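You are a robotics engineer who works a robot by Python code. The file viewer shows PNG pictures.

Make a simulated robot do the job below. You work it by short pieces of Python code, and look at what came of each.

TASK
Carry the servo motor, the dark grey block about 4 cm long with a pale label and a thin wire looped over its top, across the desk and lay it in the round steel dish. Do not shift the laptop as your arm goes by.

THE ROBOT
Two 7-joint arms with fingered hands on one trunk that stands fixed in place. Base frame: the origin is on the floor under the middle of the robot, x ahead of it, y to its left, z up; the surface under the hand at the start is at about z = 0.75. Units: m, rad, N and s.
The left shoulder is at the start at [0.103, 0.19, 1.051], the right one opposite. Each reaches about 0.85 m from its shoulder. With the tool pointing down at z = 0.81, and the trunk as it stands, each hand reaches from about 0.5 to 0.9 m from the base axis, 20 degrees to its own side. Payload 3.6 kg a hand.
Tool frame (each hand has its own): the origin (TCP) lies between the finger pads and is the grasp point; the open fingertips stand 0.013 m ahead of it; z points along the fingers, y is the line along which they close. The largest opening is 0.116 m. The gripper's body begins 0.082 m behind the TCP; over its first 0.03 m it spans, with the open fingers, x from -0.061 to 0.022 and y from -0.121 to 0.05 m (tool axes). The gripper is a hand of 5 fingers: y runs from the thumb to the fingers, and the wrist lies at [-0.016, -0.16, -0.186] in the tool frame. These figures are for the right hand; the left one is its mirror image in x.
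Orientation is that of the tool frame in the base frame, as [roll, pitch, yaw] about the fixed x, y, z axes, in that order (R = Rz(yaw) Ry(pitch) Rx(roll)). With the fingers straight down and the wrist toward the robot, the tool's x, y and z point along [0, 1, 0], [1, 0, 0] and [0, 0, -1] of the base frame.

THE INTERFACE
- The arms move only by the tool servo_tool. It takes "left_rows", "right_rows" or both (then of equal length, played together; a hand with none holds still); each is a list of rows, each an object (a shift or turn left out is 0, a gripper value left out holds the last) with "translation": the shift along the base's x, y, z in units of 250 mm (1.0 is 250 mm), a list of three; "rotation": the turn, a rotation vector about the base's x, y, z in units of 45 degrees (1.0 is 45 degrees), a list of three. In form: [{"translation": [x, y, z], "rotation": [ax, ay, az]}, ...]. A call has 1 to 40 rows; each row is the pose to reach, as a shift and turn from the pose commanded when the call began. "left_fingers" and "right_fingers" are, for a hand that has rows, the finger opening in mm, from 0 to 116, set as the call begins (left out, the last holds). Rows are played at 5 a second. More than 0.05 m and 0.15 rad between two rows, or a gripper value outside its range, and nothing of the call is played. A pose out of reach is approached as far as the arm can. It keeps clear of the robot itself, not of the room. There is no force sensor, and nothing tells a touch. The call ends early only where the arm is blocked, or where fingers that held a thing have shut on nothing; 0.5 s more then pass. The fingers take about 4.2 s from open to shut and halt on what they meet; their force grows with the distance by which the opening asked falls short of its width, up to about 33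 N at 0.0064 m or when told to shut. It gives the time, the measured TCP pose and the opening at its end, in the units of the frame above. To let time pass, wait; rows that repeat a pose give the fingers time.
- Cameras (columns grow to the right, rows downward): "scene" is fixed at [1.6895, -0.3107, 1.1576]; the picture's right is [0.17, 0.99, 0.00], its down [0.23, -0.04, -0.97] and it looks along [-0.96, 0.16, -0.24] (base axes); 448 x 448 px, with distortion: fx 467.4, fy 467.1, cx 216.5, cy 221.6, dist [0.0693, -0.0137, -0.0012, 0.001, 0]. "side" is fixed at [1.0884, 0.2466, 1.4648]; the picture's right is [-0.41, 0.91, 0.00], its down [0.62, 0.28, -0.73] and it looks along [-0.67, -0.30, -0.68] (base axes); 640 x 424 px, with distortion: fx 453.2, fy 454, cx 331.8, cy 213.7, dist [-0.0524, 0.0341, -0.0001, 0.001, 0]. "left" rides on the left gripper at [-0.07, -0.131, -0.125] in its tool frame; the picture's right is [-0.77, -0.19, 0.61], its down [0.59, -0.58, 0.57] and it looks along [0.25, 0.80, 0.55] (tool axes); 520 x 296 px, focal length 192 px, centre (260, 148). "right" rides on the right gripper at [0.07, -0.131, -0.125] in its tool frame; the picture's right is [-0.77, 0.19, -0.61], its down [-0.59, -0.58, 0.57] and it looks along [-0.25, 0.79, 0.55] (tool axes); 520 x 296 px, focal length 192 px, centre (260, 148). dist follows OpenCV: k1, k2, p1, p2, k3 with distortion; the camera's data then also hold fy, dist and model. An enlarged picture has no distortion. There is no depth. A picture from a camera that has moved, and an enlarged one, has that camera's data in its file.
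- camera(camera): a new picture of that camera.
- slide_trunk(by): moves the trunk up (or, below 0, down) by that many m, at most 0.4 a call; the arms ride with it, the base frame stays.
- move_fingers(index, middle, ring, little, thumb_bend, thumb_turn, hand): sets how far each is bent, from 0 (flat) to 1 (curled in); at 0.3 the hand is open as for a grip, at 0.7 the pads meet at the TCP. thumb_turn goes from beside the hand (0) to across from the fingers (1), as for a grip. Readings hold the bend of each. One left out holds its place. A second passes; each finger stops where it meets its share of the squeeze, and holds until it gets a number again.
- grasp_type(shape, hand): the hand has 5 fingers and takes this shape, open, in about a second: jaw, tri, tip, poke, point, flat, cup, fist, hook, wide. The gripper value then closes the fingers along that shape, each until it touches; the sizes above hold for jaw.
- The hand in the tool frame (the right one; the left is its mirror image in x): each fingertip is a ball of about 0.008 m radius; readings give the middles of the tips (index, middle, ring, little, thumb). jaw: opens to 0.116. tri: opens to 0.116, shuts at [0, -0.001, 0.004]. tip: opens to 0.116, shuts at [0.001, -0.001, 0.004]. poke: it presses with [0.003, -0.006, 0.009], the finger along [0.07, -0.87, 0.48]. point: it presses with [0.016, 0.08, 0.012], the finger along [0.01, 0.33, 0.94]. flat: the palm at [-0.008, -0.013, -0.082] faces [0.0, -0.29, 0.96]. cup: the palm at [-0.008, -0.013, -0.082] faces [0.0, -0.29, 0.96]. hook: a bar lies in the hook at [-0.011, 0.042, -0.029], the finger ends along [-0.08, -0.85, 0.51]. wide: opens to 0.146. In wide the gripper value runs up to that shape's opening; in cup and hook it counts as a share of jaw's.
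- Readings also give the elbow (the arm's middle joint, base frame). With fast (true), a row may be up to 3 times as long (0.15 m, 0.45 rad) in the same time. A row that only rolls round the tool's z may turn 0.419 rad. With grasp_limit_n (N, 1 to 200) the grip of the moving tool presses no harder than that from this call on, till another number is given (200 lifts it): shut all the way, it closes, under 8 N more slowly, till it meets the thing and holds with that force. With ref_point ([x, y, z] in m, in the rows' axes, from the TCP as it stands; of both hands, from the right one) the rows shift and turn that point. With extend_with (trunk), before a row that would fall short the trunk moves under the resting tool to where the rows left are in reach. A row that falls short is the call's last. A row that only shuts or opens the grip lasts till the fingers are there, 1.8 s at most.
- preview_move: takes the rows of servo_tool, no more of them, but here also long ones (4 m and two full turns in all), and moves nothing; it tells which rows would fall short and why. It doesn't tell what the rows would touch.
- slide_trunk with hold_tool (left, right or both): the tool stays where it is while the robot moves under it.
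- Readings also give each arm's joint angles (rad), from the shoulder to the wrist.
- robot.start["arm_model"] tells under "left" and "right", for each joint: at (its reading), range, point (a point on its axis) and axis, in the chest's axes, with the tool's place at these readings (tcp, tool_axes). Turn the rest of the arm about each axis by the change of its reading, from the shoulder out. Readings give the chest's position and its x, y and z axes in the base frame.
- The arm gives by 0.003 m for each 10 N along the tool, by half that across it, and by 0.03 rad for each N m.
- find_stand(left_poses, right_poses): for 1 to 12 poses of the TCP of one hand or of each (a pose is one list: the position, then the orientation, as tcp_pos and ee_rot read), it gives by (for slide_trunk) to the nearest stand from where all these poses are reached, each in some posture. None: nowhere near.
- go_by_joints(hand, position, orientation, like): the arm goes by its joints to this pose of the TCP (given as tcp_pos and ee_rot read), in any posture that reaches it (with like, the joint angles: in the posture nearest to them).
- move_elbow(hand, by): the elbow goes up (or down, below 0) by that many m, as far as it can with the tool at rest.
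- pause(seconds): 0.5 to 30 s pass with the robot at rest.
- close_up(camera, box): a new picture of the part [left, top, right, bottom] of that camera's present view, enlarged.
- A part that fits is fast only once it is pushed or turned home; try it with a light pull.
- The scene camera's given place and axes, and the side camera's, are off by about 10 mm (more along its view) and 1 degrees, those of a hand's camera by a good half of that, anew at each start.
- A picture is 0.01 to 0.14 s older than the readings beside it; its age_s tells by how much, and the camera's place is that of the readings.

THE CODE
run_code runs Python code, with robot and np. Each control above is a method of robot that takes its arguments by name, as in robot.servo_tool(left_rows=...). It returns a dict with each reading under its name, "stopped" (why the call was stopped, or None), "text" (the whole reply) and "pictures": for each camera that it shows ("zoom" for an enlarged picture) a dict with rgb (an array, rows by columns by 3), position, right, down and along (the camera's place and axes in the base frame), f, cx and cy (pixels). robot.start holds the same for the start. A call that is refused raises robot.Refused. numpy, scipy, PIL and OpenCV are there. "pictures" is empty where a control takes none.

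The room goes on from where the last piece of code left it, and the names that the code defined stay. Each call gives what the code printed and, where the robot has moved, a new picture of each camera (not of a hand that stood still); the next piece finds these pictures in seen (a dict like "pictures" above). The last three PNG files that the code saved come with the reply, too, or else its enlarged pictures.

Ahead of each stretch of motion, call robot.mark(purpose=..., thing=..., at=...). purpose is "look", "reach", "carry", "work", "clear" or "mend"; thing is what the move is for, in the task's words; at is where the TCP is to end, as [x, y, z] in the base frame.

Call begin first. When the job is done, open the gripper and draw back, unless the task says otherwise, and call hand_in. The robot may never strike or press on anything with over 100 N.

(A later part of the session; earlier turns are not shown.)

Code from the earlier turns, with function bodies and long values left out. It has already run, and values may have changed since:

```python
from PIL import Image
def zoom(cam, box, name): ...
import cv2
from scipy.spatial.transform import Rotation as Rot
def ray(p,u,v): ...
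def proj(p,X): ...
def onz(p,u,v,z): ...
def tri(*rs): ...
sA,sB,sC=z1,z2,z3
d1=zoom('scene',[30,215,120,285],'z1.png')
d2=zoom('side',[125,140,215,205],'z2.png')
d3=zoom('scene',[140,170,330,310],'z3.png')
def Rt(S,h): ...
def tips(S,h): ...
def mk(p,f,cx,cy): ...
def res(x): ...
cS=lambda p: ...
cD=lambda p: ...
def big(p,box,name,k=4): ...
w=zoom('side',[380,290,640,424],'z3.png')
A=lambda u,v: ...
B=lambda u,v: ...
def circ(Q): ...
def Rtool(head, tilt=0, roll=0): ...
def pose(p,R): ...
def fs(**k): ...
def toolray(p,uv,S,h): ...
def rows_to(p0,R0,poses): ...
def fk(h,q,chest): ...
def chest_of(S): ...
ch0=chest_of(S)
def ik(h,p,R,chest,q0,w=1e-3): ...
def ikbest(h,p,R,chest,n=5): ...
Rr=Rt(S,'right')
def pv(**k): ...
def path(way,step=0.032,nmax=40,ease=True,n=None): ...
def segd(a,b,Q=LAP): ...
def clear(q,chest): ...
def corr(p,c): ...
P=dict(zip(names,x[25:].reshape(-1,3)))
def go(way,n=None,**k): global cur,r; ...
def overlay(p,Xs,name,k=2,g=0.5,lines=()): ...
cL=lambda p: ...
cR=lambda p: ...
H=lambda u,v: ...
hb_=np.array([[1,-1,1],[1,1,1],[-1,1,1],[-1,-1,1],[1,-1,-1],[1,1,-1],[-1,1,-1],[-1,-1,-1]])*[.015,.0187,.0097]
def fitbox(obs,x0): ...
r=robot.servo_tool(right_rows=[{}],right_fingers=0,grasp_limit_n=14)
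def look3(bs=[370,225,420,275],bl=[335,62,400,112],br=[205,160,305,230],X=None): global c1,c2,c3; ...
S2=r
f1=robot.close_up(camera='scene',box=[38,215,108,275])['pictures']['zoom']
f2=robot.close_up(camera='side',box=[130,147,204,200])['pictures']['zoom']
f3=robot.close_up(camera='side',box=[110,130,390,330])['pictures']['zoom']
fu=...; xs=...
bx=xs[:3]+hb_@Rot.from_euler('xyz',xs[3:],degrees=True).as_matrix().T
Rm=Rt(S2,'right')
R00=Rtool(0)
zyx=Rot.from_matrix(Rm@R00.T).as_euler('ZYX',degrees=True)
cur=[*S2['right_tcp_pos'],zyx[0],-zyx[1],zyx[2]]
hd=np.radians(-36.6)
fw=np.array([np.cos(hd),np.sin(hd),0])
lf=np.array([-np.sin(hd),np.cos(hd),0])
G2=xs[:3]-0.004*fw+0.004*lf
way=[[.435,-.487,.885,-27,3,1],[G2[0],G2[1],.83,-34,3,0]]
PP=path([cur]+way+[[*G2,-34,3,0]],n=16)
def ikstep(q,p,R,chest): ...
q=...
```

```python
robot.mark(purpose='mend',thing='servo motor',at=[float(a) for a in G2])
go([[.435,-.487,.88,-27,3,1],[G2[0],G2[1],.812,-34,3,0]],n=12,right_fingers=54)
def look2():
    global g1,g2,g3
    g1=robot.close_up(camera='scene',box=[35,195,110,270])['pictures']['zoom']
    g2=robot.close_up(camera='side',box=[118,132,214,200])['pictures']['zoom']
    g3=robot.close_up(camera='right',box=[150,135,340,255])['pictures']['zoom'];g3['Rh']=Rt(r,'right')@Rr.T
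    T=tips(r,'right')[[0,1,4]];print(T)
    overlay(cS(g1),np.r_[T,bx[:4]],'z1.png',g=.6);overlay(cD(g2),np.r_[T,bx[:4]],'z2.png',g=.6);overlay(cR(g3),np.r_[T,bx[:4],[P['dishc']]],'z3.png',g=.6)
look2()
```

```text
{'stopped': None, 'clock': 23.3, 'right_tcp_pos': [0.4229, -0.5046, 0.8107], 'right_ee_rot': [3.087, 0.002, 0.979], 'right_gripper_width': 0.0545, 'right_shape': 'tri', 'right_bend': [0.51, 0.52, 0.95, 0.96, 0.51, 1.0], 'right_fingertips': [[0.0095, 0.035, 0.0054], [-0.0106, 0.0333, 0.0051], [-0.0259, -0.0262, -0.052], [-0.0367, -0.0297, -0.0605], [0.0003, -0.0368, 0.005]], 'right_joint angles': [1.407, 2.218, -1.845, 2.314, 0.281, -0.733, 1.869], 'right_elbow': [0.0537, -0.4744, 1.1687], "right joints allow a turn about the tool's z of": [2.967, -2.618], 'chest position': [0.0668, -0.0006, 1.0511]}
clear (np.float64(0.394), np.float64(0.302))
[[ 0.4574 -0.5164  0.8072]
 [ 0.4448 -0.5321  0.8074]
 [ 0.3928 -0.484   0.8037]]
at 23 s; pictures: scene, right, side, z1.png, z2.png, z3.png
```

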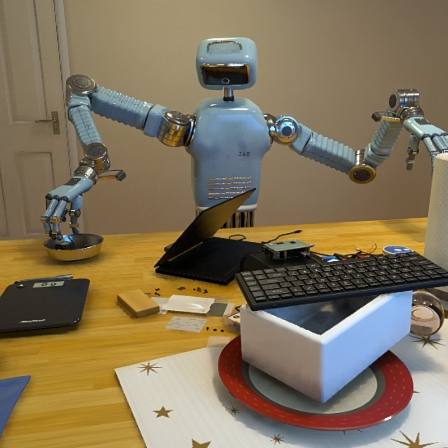

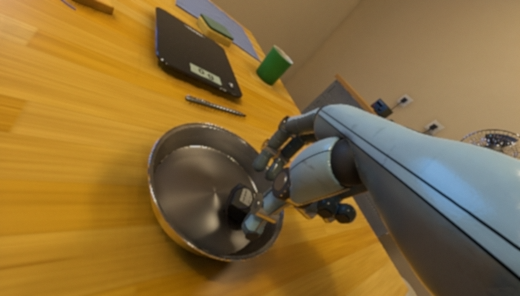

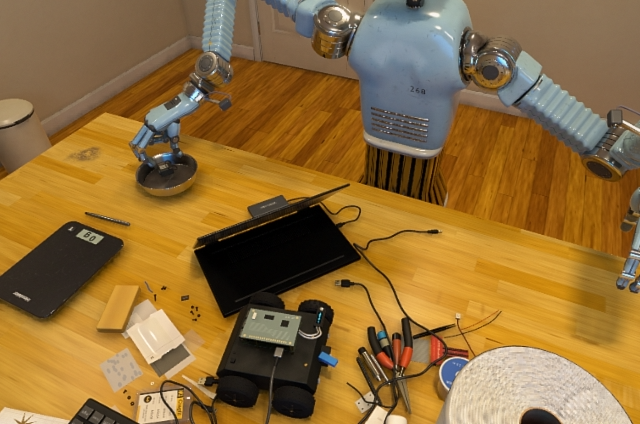

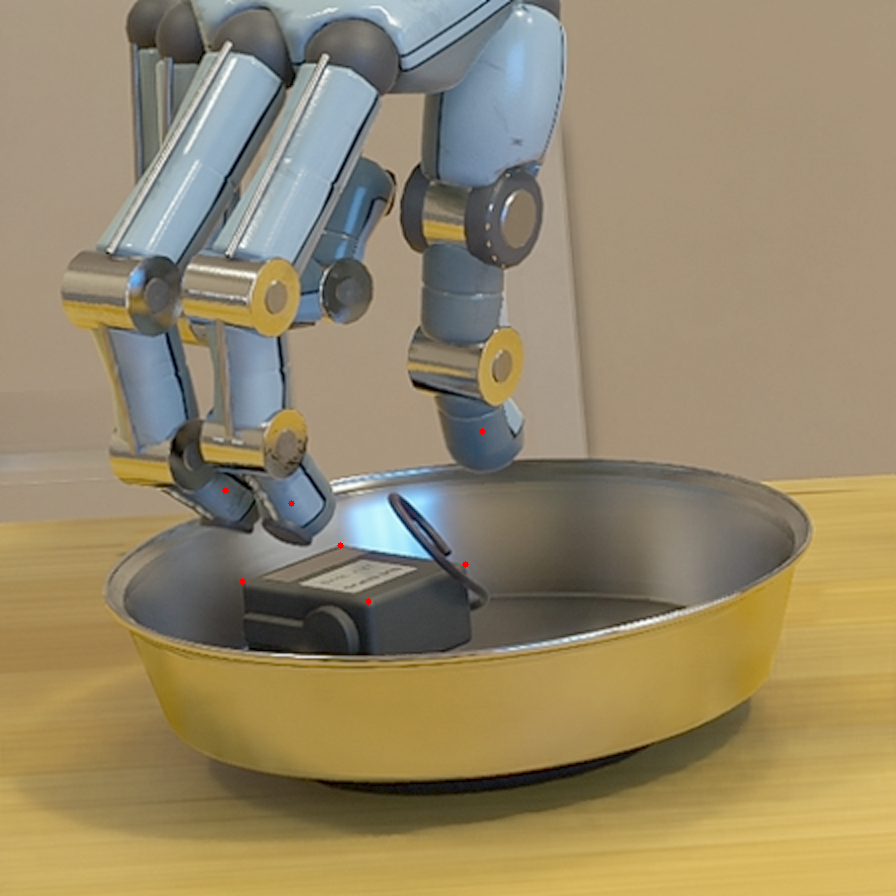

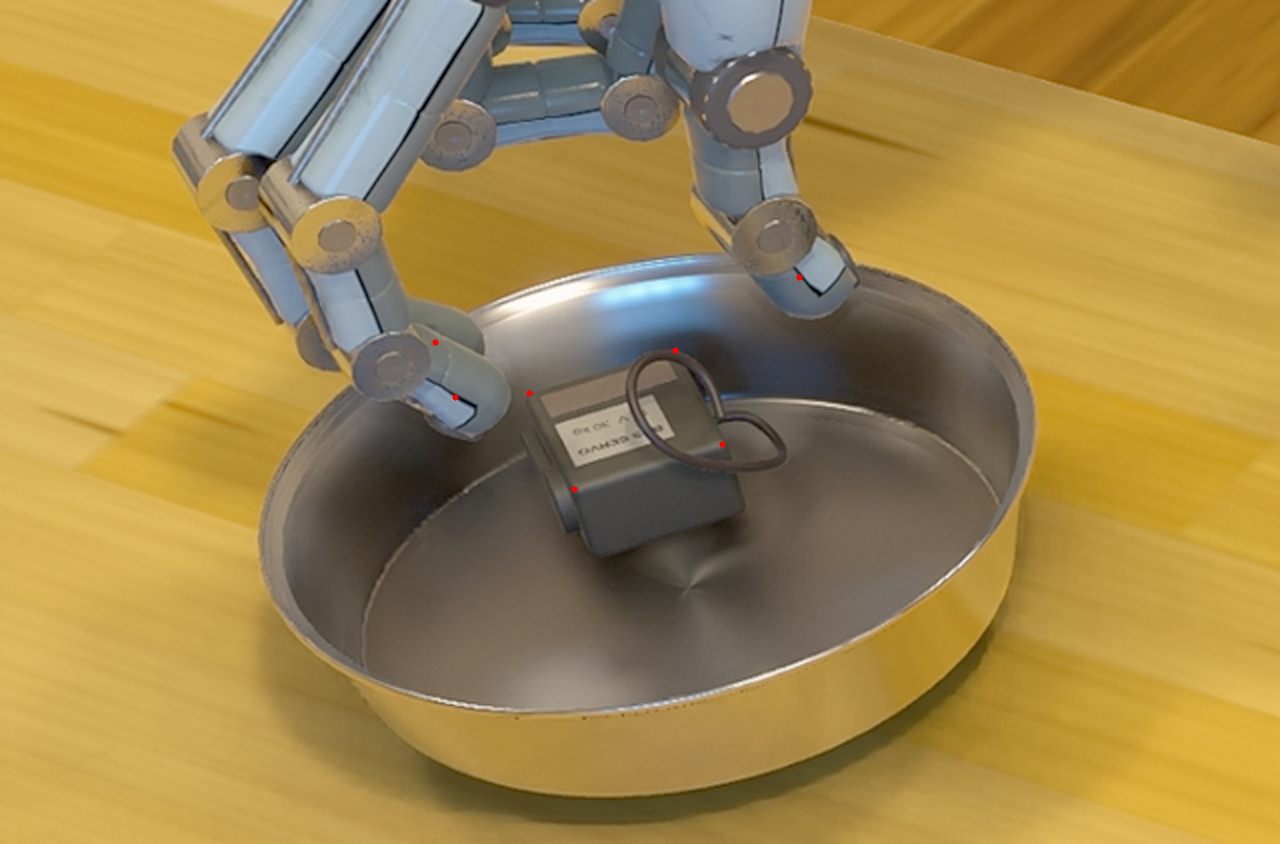

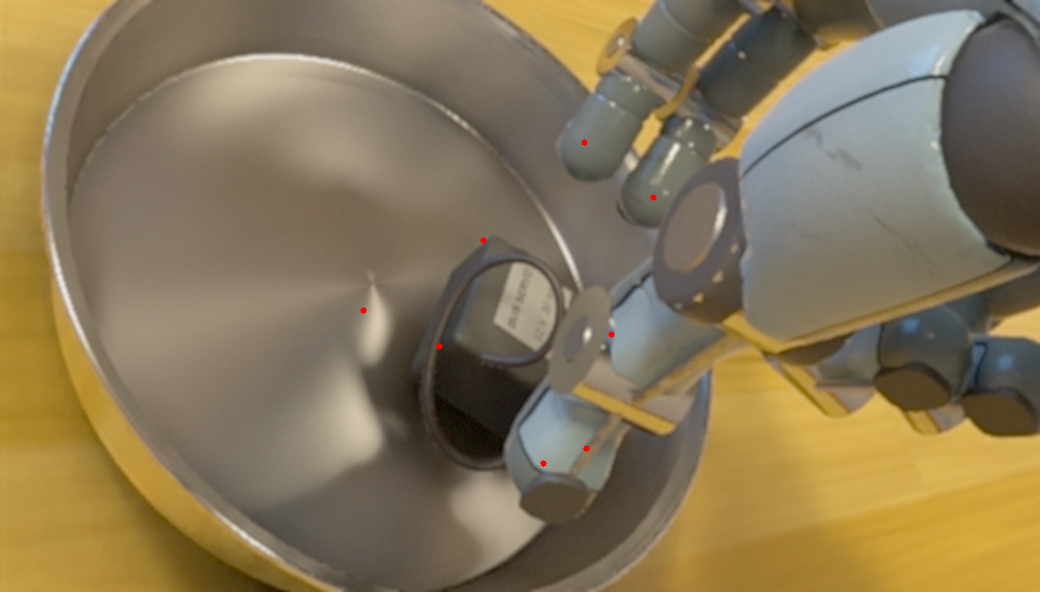

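```python
DC=onz(cD(f2),*H(688,512),0.7612);print(DC)
T=tips(r,'right')
def rel(X): d=X-xs[:3]; return np.array([d@fw,d@lf,d[2]])
for n,a,b,k in [('idx',(296,506),(469,399),0),('mid',(227,492),(446,343),1),('thumb',(484,432),(810,277),4),('idxDIP',(288,443),(391,367),None),('midDIP',(194,453),(332,335),None),('idxPIP',(277,297),(336,236),None),('thIP',(503,366),(775,237),None)]:
    X,e=tri(ray(cS(g1),*H(*a)),ray(cD(g2),*H(*b)))
    print(n,X,e,'rel',rel(X),'radial',np.linalg.norm((X-DC)[:2]).round(4),None if k is None else X-T[k])
    if n=='midDIP':
        for o in(.0095,.019): print(np.linalg.norm((X-o*lf+.0075*fw-DC)[:2]))
print(rel(DC))
```

```text
[ 0.4442 -0.4828  0.7612]
idx [ 0.4549 -0.5158  0.8057] [0.0003, 0.0003] rel [0.0284 0.0137 0.0344] radial 0.0347 [-0.0025  0.0006 -0.0015]
mid [ 0.4425 -0.532   0.8061] [0.0003, 0.0003] rel [ 0.0281 -0.0068  0.0349] radial 0.0492 [-0.0023  0.0001 -0.0013]
thumb [ 0.3905 -0.4837  0.8026] [0.0003, 0.0003] rel [-0.0425  0.001   0.0314] radial 0.0537 [-0.0023  0.0003 -0.0011]
idxDIP [ 0.4717 -0.5137  0.8249] [0.0003, 0.0003] rel [0.0406 0.0253 0.0536] radial 0.0414 None
midDIP [ 0.4658 -0.5342  0.8223] [0.0004, 0.0004] rel [0.0481 0.0054 0.051 ] radial 0.0558 None
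0.0671965611800181
0.07297546927825045
idxPIP [ 0.4746 -0.5127  0.8578] [0.0003, 0.0003] rel [0.0424 0.0279 0.0865] radial 0.0427 None
thIP [ 0.4027 -0.4771  0.8217] [0.0003, 0.0003] rel [-0.0366  0.0136  0.0504] radial 0.0419 None
[ 0.0001  0.0337 -0.0101]
at 23 s; pictures: none, as the robot has not moved
```

```python
G2=G2+0.0012*fw+0.002*lf;G2[2]=0.779
go([[G2[0],G2[1],.798,-34,3,0],[*G2,-34,3,0]],n=6)
look2()
```

```text
{'stopped': None, 'clock': 24.7, 'right_tcp_pos': [0.4261, -0.5037, 0.7797], 'right_ee_rot': [3.088, 0.002, 0.98], 'right_gripper_width': 0.0545, 'right_shape': 'tri', 'right_bend': [0.51, 0.52, 0.95, 0.96, 0.51, 1.0], 'right_fingertips': [[0.0095, 0.035, 0.0054], [-0.0106, 0.0333, 0.0051], [-0.0259, -0.0262, -0.052], [-0.0367, -0.0297, -0.0605], [0.0003, -0.0368, 0.005]], 'right_joint angles': [1.398, 2.128, -1.932, 2.278, 0.131, -0.759, 2.018], 'right_elbow': [0.0777, -0.4824, 1.1592], "right joints allow a turn about the tool's z of": [2.967, -2.618], 'chest position': [0.0669, -0.0007, 1.051]}
clear (np.float64(0.374), np.float64(0.295))
[[ 0.4607 -0.5154  0.7762]
 [ 0.448  -0.5312  0.7764]
 [ 0.396  -0.4831  0.7727]]
at 25 s; pictures: scene, right, side, z1.png, z2.png, z3.png
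```

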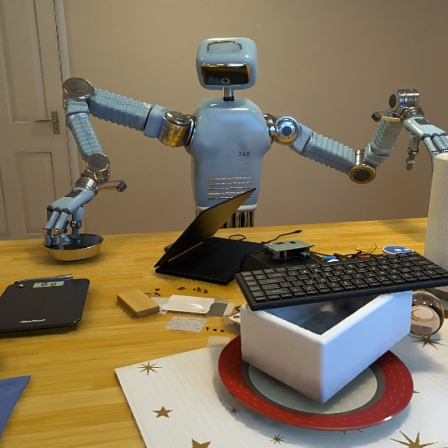

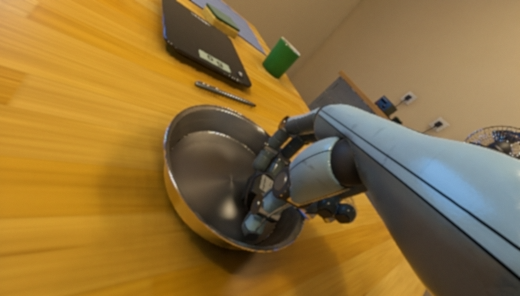

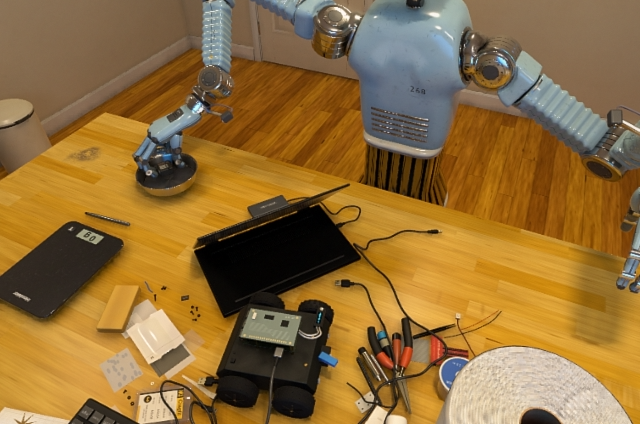

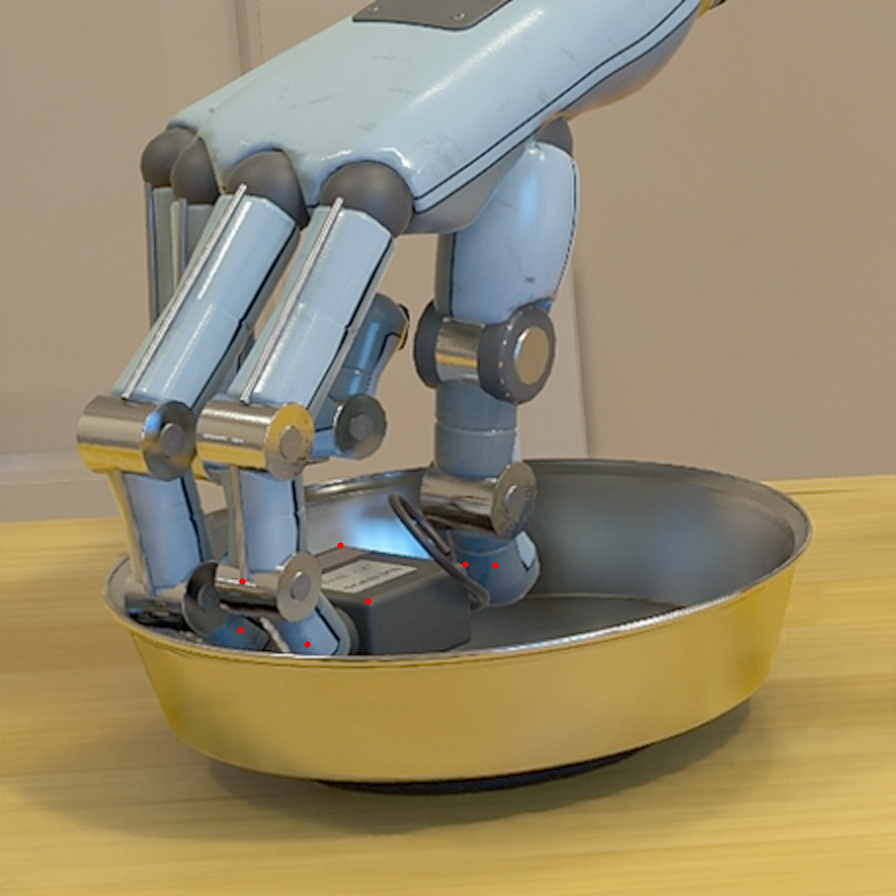

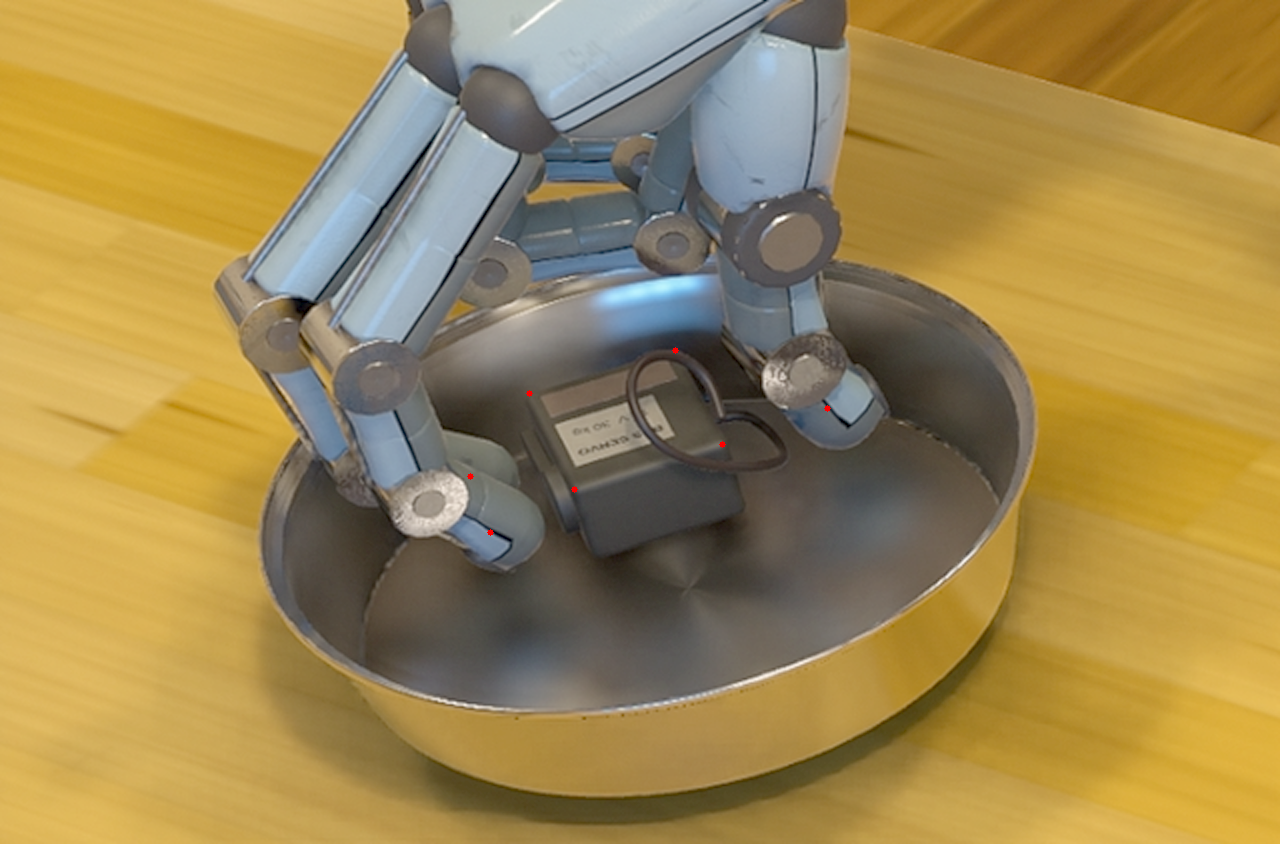

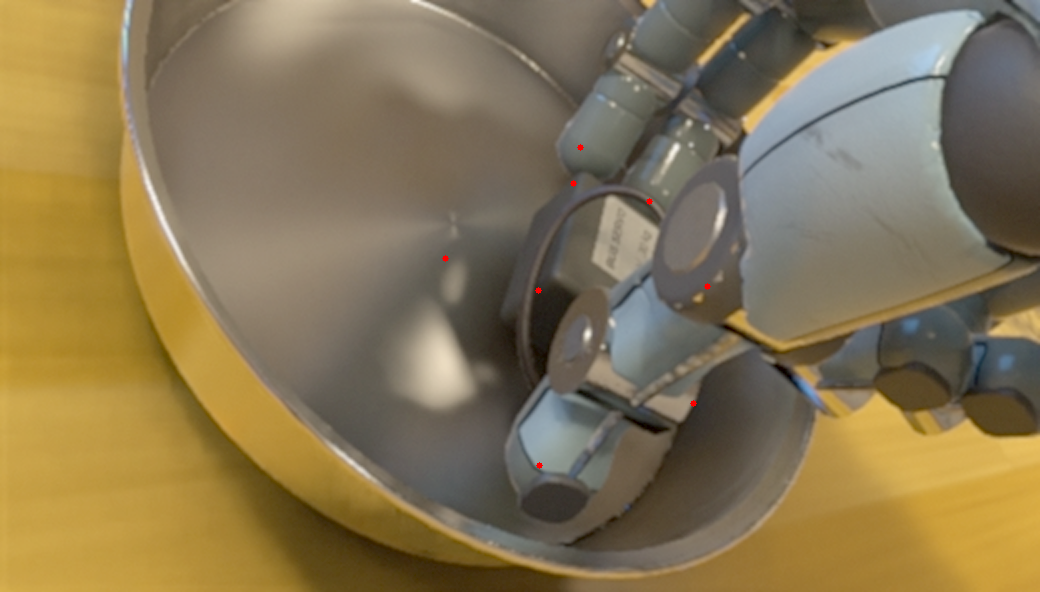

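```python
G3=G2-0.002*fw-0.002*lf-[0,0,.0018]
rr=rows_to(np.array(cur[:3]),Rtool(*cur[3:]),[(G3,Rtool(-34,3,0))]*6)
r=robot.servo_tool(right_rows=rr,right_fingers=0,grasp_limit_n=12);cur=[*G3,-34,3,0]
print({k:r[k] for k in r if k.startswith('right') or k in('stopped','clock')})
S3=r
look2()
```

```text
{'stopped': None, 'clock': 26.4, 'right_tcp_pos': [0.4228, -0.5034, 0.7773], 'right_ee_rot': [3.089, 0.002, 0.98], 'right_gripper_width': 0.0336, 'right_shape': 'tri', 'right_bend': [0.6, 0.6, 0.98, 0.99, 0.57, 1.0], 'right_fingertips': [[0.0088, 0.0216, 0.0049], [-0.0098, 0.0218, 0.0041], [-0.0256, -0.0273, -0.057], [-0.035, -0.0294, -0.0652], [-0.0001, -0.0277, 0.0039]], 'right_joint angles': [1.393, 2.131, -1.939, 2.279, 0.117, -0.757, 2.028], 'right_elbow': [0.0735, -0.4831, 1.1582], "right joints allow a turn about the tool's z of": [2.967, -1.047]}
[[ 0.4458 -0.5083  0.7735]
 [ 0.4356 -0.5238  0.7744]
 [ 0.3999 -0.4882  0.7719]]
at 26 s; pictures: scene, right, side, z1.png, z2.png, z3.png
```

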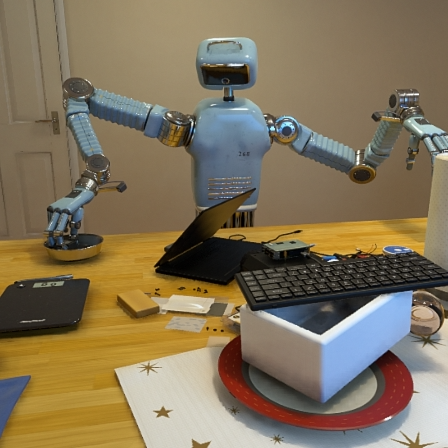

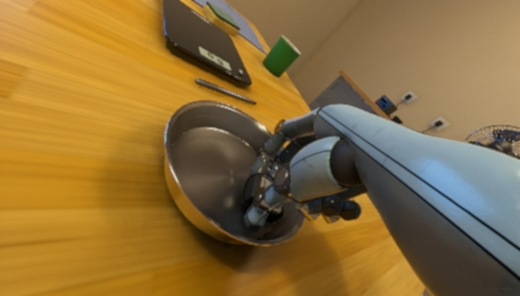

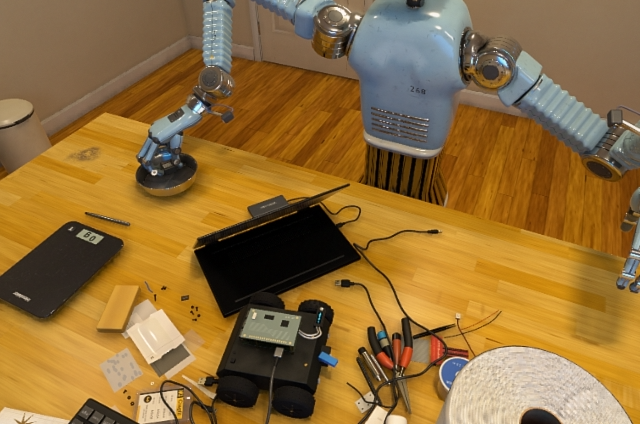

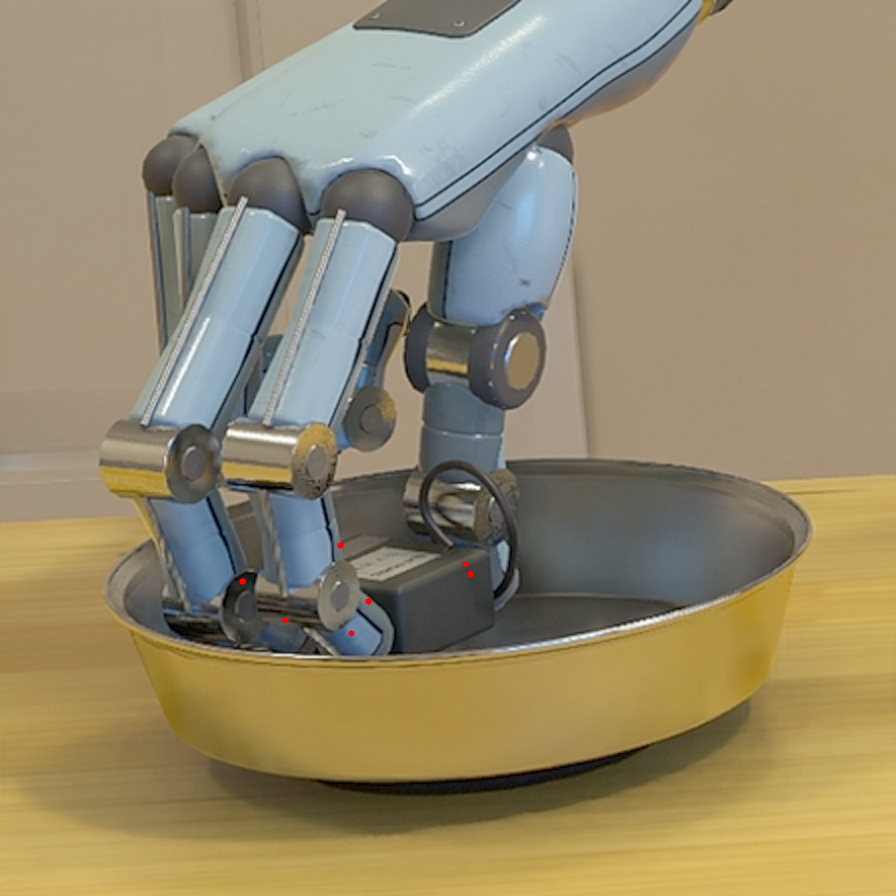

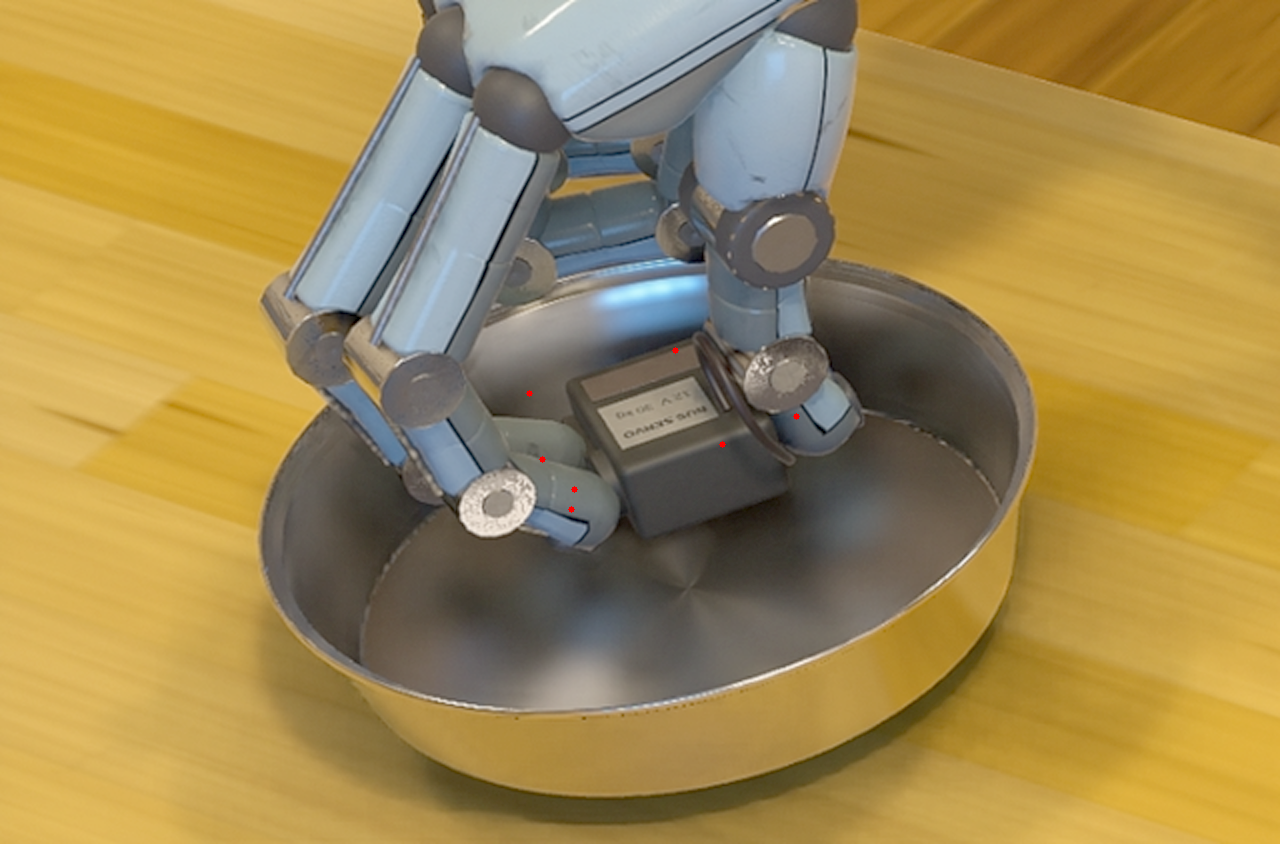

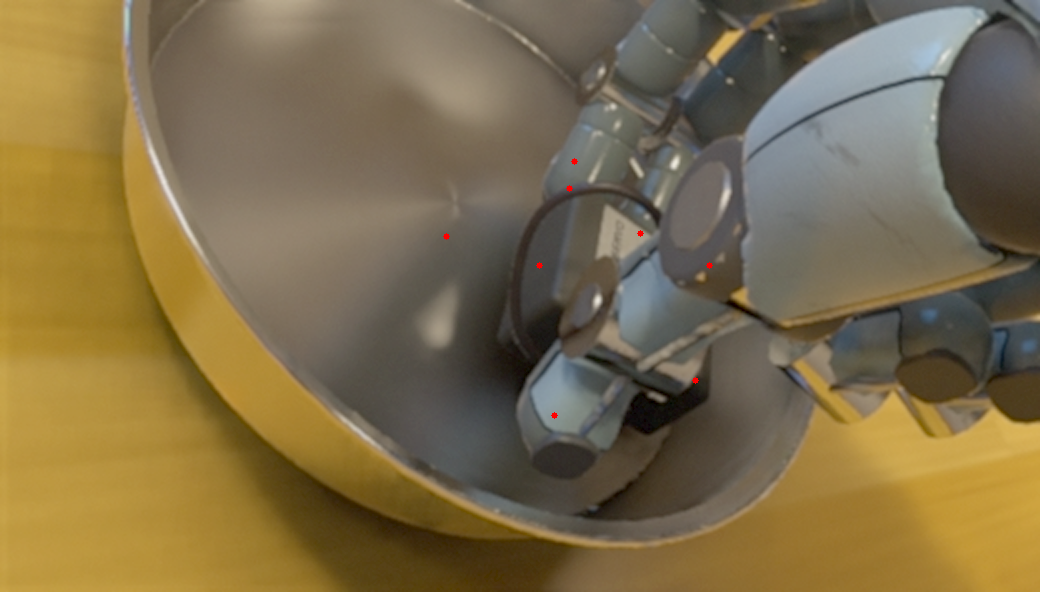

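```python
D2=G3+[.024,.023,.0003]
robot.mark(purpose='carry',thing='servo motor',at=[float(a) for a in D2])
o=[-34,3,0]
go([[*(G3+[.002,.002,.026]),*o],[*(G3+[.012,.012,.04]),*o],[*(D2+[-.001,-.001,.024]),*o],[*D2,*o]],n=14)
look2()
```

```text
{'stopped': None, 'clock': 30.1, 'right_tcp_pos': [0.4478, -0.4799, 0.7789], 'right_ee_rot': [3.088, 0.004, 0.981], 'right_gripper_width': 0.0337, 'right_shape': 'tri', 'right_bend': [0.6, 0.6, 1.0, 1.0, 0.56, 1.0], 'right_fingertips': [[0.0088, 0.0216, 0.0049], [-0.0091, 0.0217, 0.0045], [-0.0256, -0.025, -0.0653], [-0.0381, -0.0255, -0.0722], [0.0003, -0.0273, 0.004]], 'right_joint angles': [1.363, 2.042, -1.848, 2.293, 0.192, -0.859, 2.016], 'right_elbow': [0.1003, -0.4886, 1.1501], "right joints allow a turn about the tool's z of": [2.967, -2.618], 'chest position': [0.0669, -0.0007, 1.0511]}
clear (np.float64(0.347), np.float64(0.265))
[[ 0.4708 -0.4847  0.7751]
 [ 0.4609 -0.4997  0.7756]
 [ 0.4255 -0.4646  0.7734]]
at 30 s; pictures: scene, right, side, z1.png, z2.png, z3.png
```

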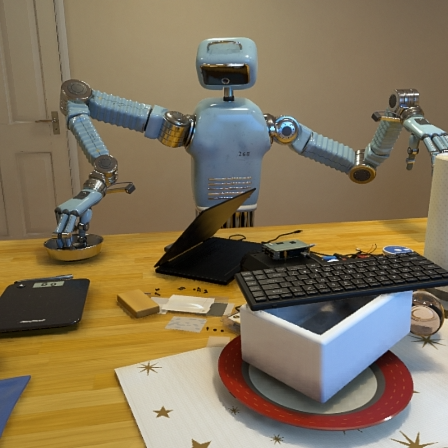

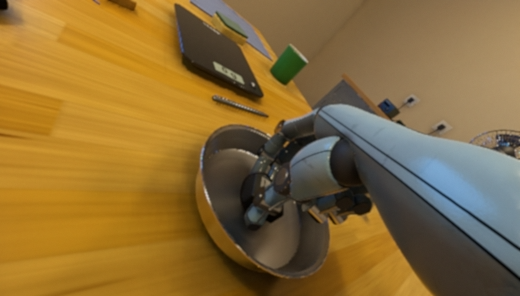

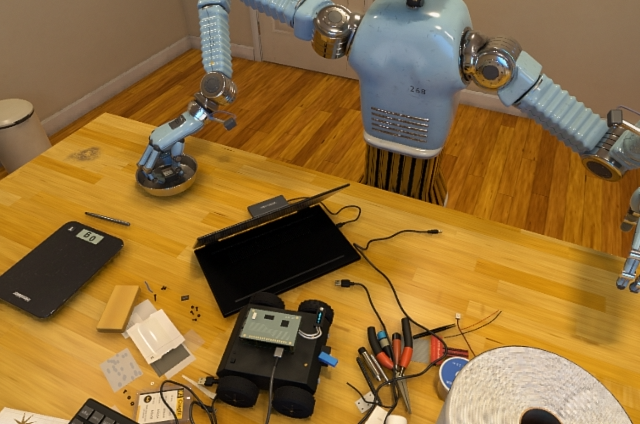

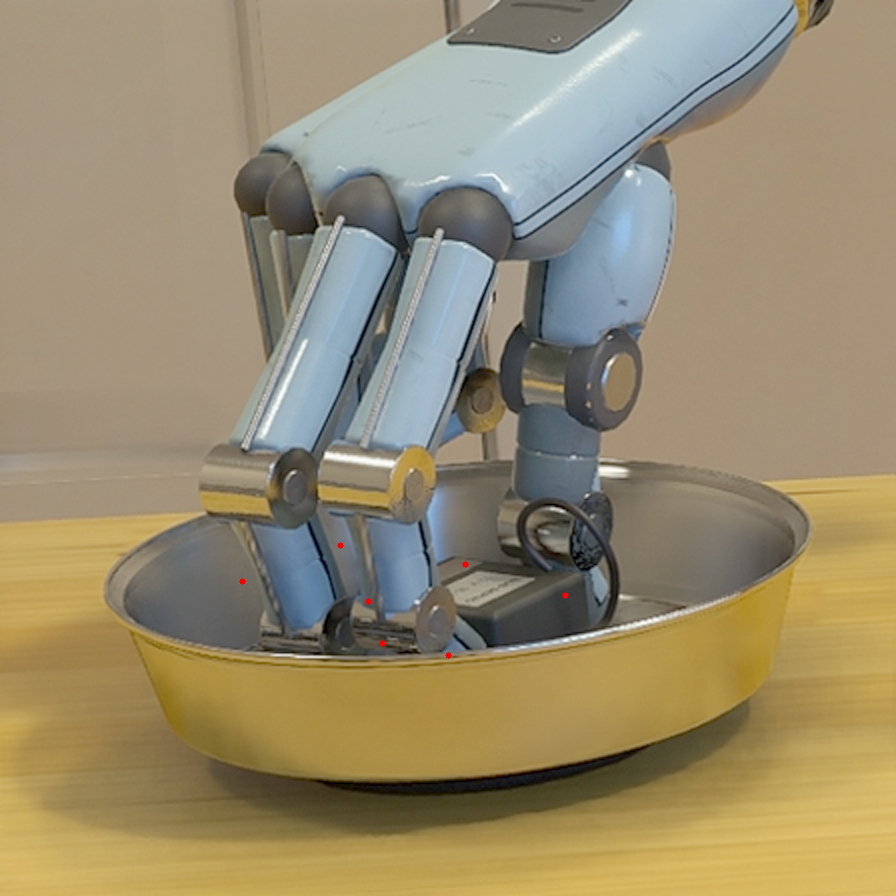

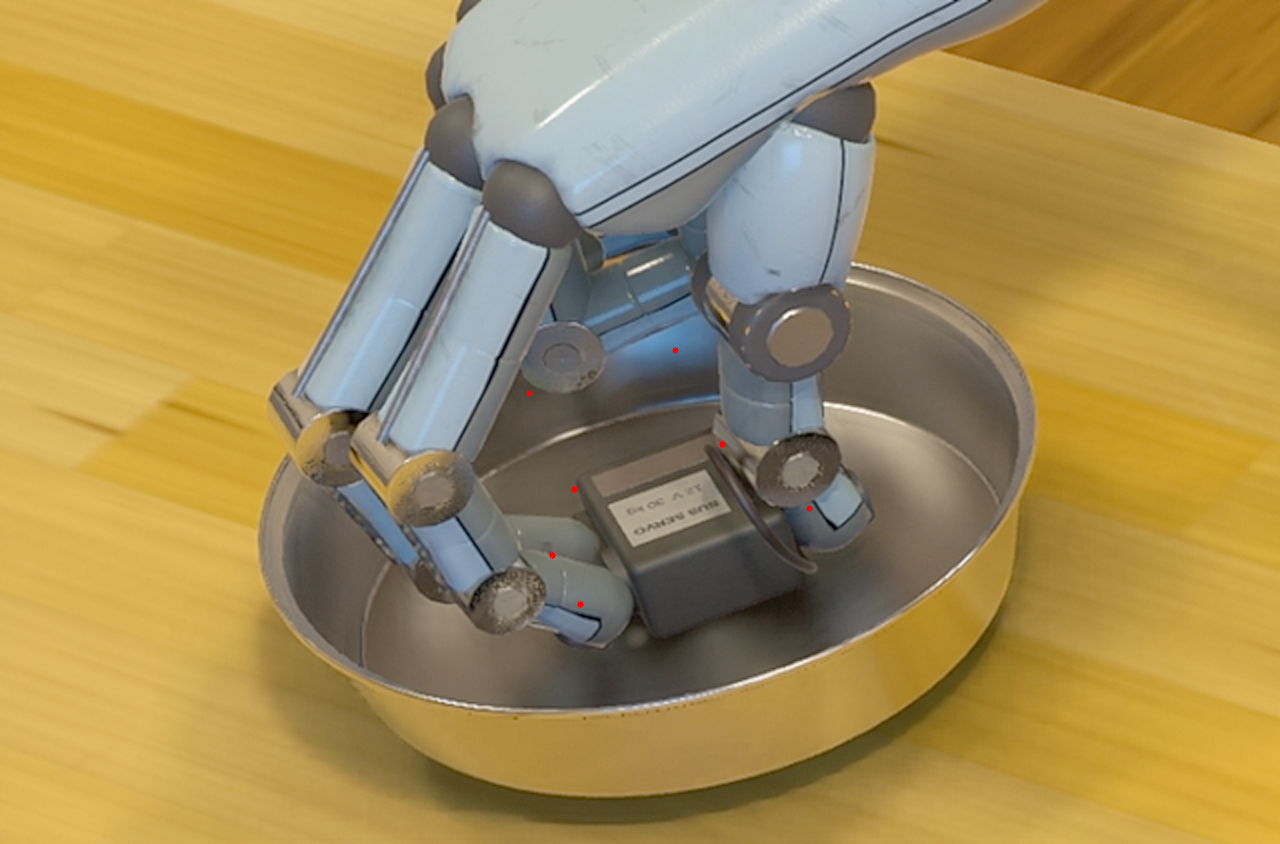

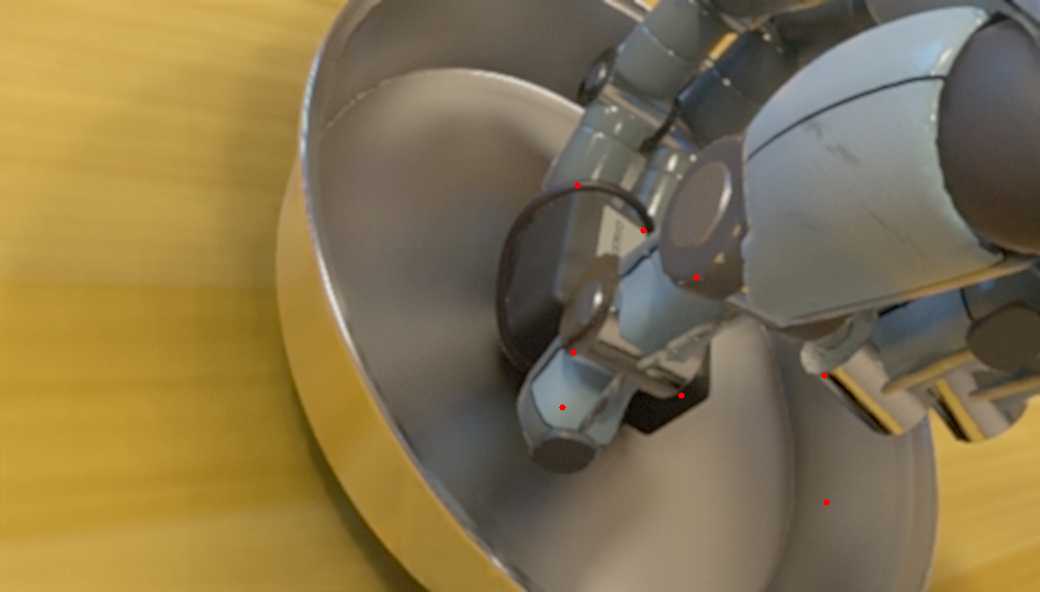

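```python
E=np.array([.43,-.467,.93])
robot.mark(purpose='clear',thing='servo motor',at=[float(a) for a in E])
D3=D2-[0,0,.001]
Rg=Rtool(*o)
rr=rows_to(np.array(cur[:3]),Rg,[(D3,Rg)]*3+[(D3-.002*fw,Rg),(D3-.004*fw,Rg)])
r=robot.servo_tool(right_rows=rr,right_fingers=62);cur=[*(D3-.004*fw),*o]
print({k:r[k] for k in r if k.startswith('right') or k in('stopped','clock')})
look2()
```

```text
{'stopped': None, 'clock': 31.4, 'right_tcp_pos': [0.4449, -0.4782, 0.778], 'right_ee_rot': [3.09, 0.002, 0.983], 'right_gripper_width': 0.0624, 'right_shape': 'tri', 'right_bend': [0.48, 0.49, 0.95, 0.96, 0.48, 0.99], 'right_fingertips': [[0.0089, 0.0391, 0.0041], [-0.009, 0.0391, 0.0044], [-0.026, -0.0273, -0.0521], [-0.037, -0.0281, -0.0606], [-0.0007, -0.0401, 0.0047]], 'right_joint angles': [1.36, 2.046, -1.848, 2.307, 0.187, -0.866, 2.019], 'right_elbow': [0.1027, -0.4879, 1.151], "right joints allow a turn about the tool's z of": [2.793, -6.109]}
[[ 0.4825 -0.4926  0.7759]
 [ 0.4726 -0.5075  0.7756]
 [ 0.4114 -0.4567  0.7712]]
at 31 s; pictures: scene, right, side, z1.png, z2.png, z3.png
```

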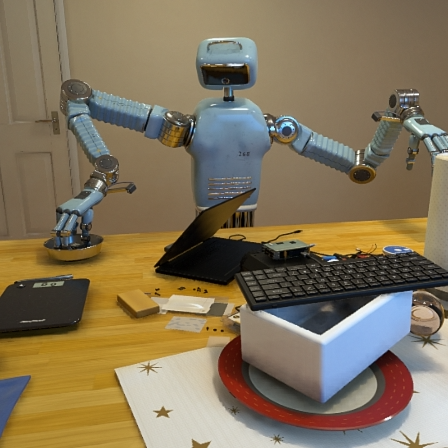

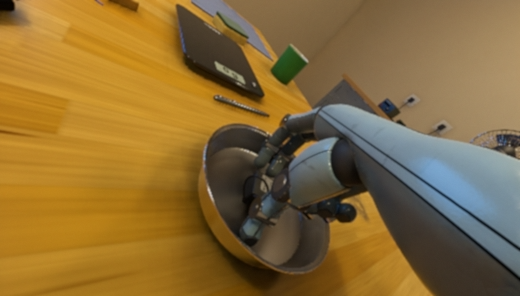

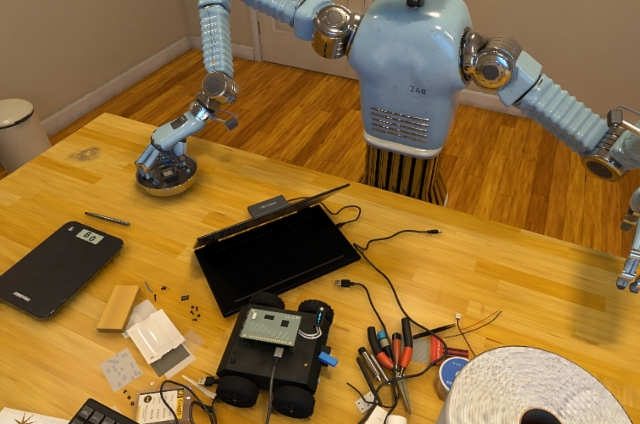

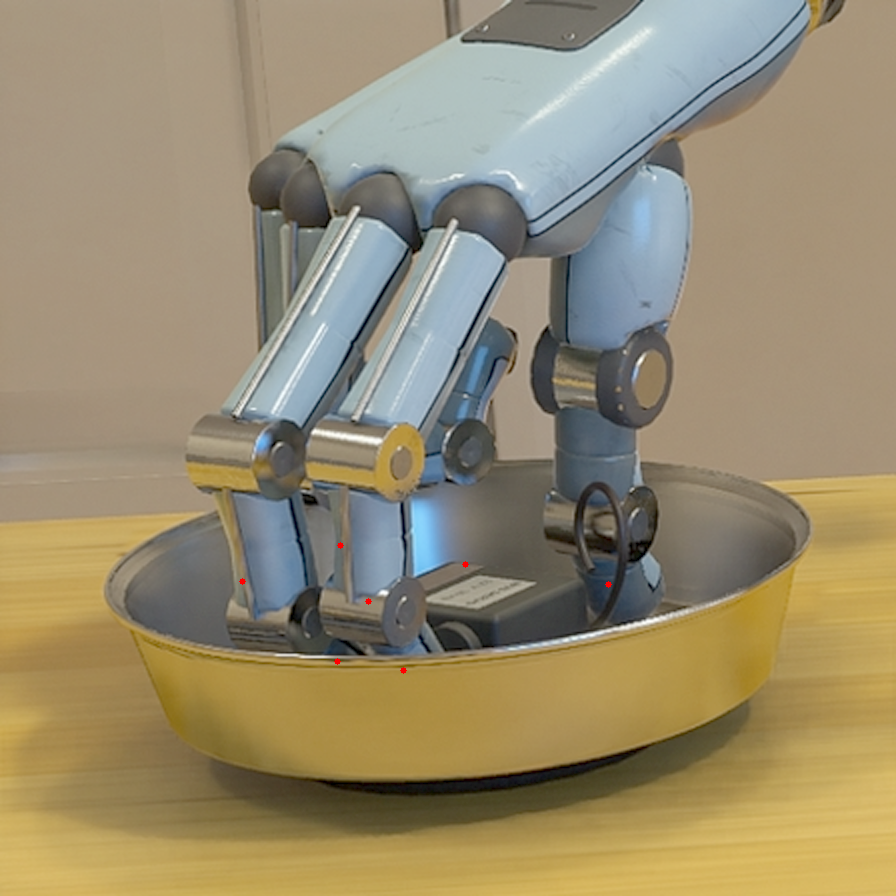

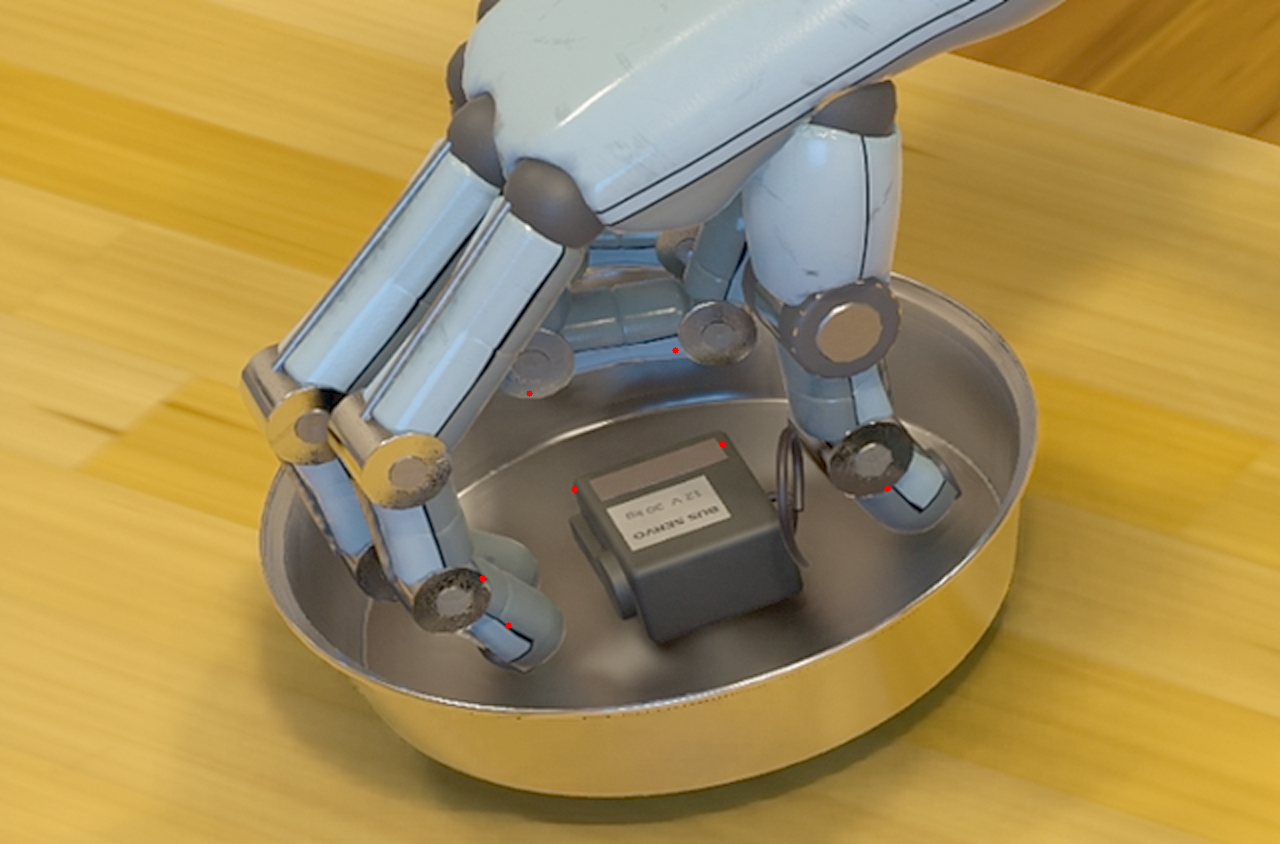

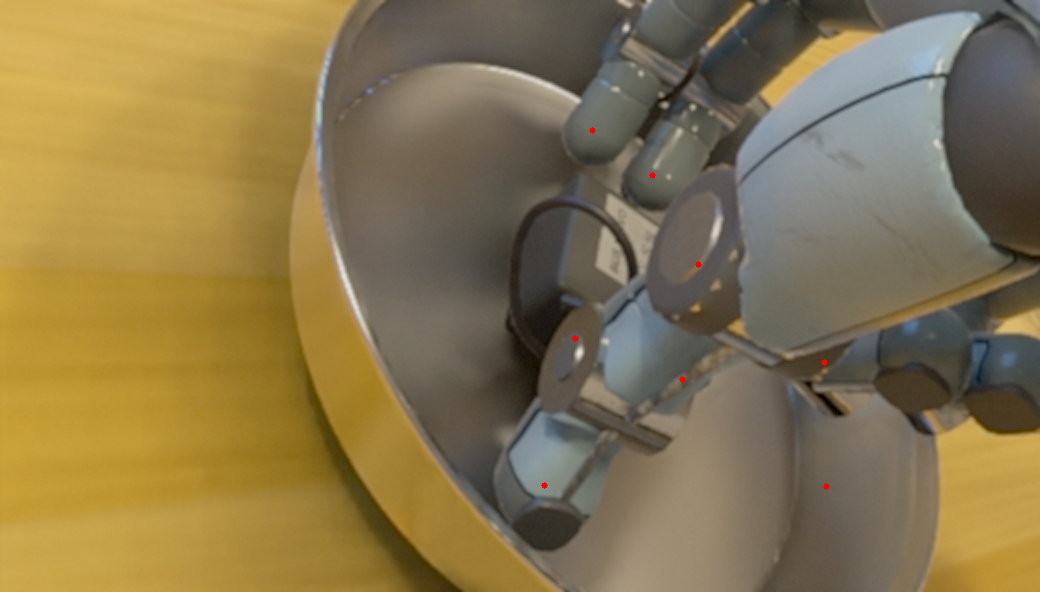

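```python
E=np.array([cur[0],cur[1],.92])
robot.mark(purpose='clear',thing='servo motor',at=[float(a) for a in E])
go([[*E,*o]],n=9)
k1=robot.close_up(camera='side',box=[110,130,390,330])['pictures']['zoom']
k2=robot.close_up(camera='side',box=[380,290,640,424])['pictures']['zoom']
k3=robot.close_up(camera='side',box=[125,140,215,205])['pictures']['zoom']
k4=robot.close_up(camera='scene',box=[140,170,330,310])['pictures']['zoom']
Image.fromarray(np.vstack([np.hstack([sC['rgb'],w['rgb']]),np.hstack([k1['rgb'],k2['rgb']])])).save('z1.png')
Image.fromarray(np.hstack([d2['rgb'],k3['rgb']])).save('z2.png')
Image.fromarray(np.hstack([d3['rgb'],k4['rgb']])).save('z3.png')
gr=lambda a:cv2.cvtColor(a,cv2.COLOR_RGB2GRAY).astype('float32')
print('laptop shift px',cv2.phaseCorrelate(gr(sC['rgb'][140:400,195:560]),gr(k1['rgb'][140:400,195:560])))
```

```text
{'stopped': None, 'clock': 33.6, 'right_tcp_pos': [0.4432, -0.4776, 0.9189], 'right_ee_rot': [3.089, 0.003, 0.981], 'right_gripper_width': 0.0623, 'right_shape': 'tri', 'right_bend': [0.48, 0.49, 0.95, 0.96, 0.48, 1.0], 'right_fingertips': [[0.0089, 0.0391, 0.0041], [-0.009, 0.0391, 0.0044], [-0.0264, -0.0269, -0.0509], [-0.037, -0.0281, -0.0606], [-0.0007, -0.0401, 0.0047]], 'right_joint angles': [1.527, 2.321, -1.499, 2.368, 0.876, -0.897, 1.414], 'right_elbow': [0.0257, -0.4667, 1.1725], "right joints allow a turn about the tool's z of": [1.047, -0.349], 'chest position': [0.0668, -0.0006, 1.051]}
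clear (np.float64(0.401), np.float64(0.307))
laptop shift px ((0.5018368875409465, 0.0036134747650180543), 0.9875489621009356)
at 34 s; pictures: scene, right, side, z1.png, z2.png, z3.png
```

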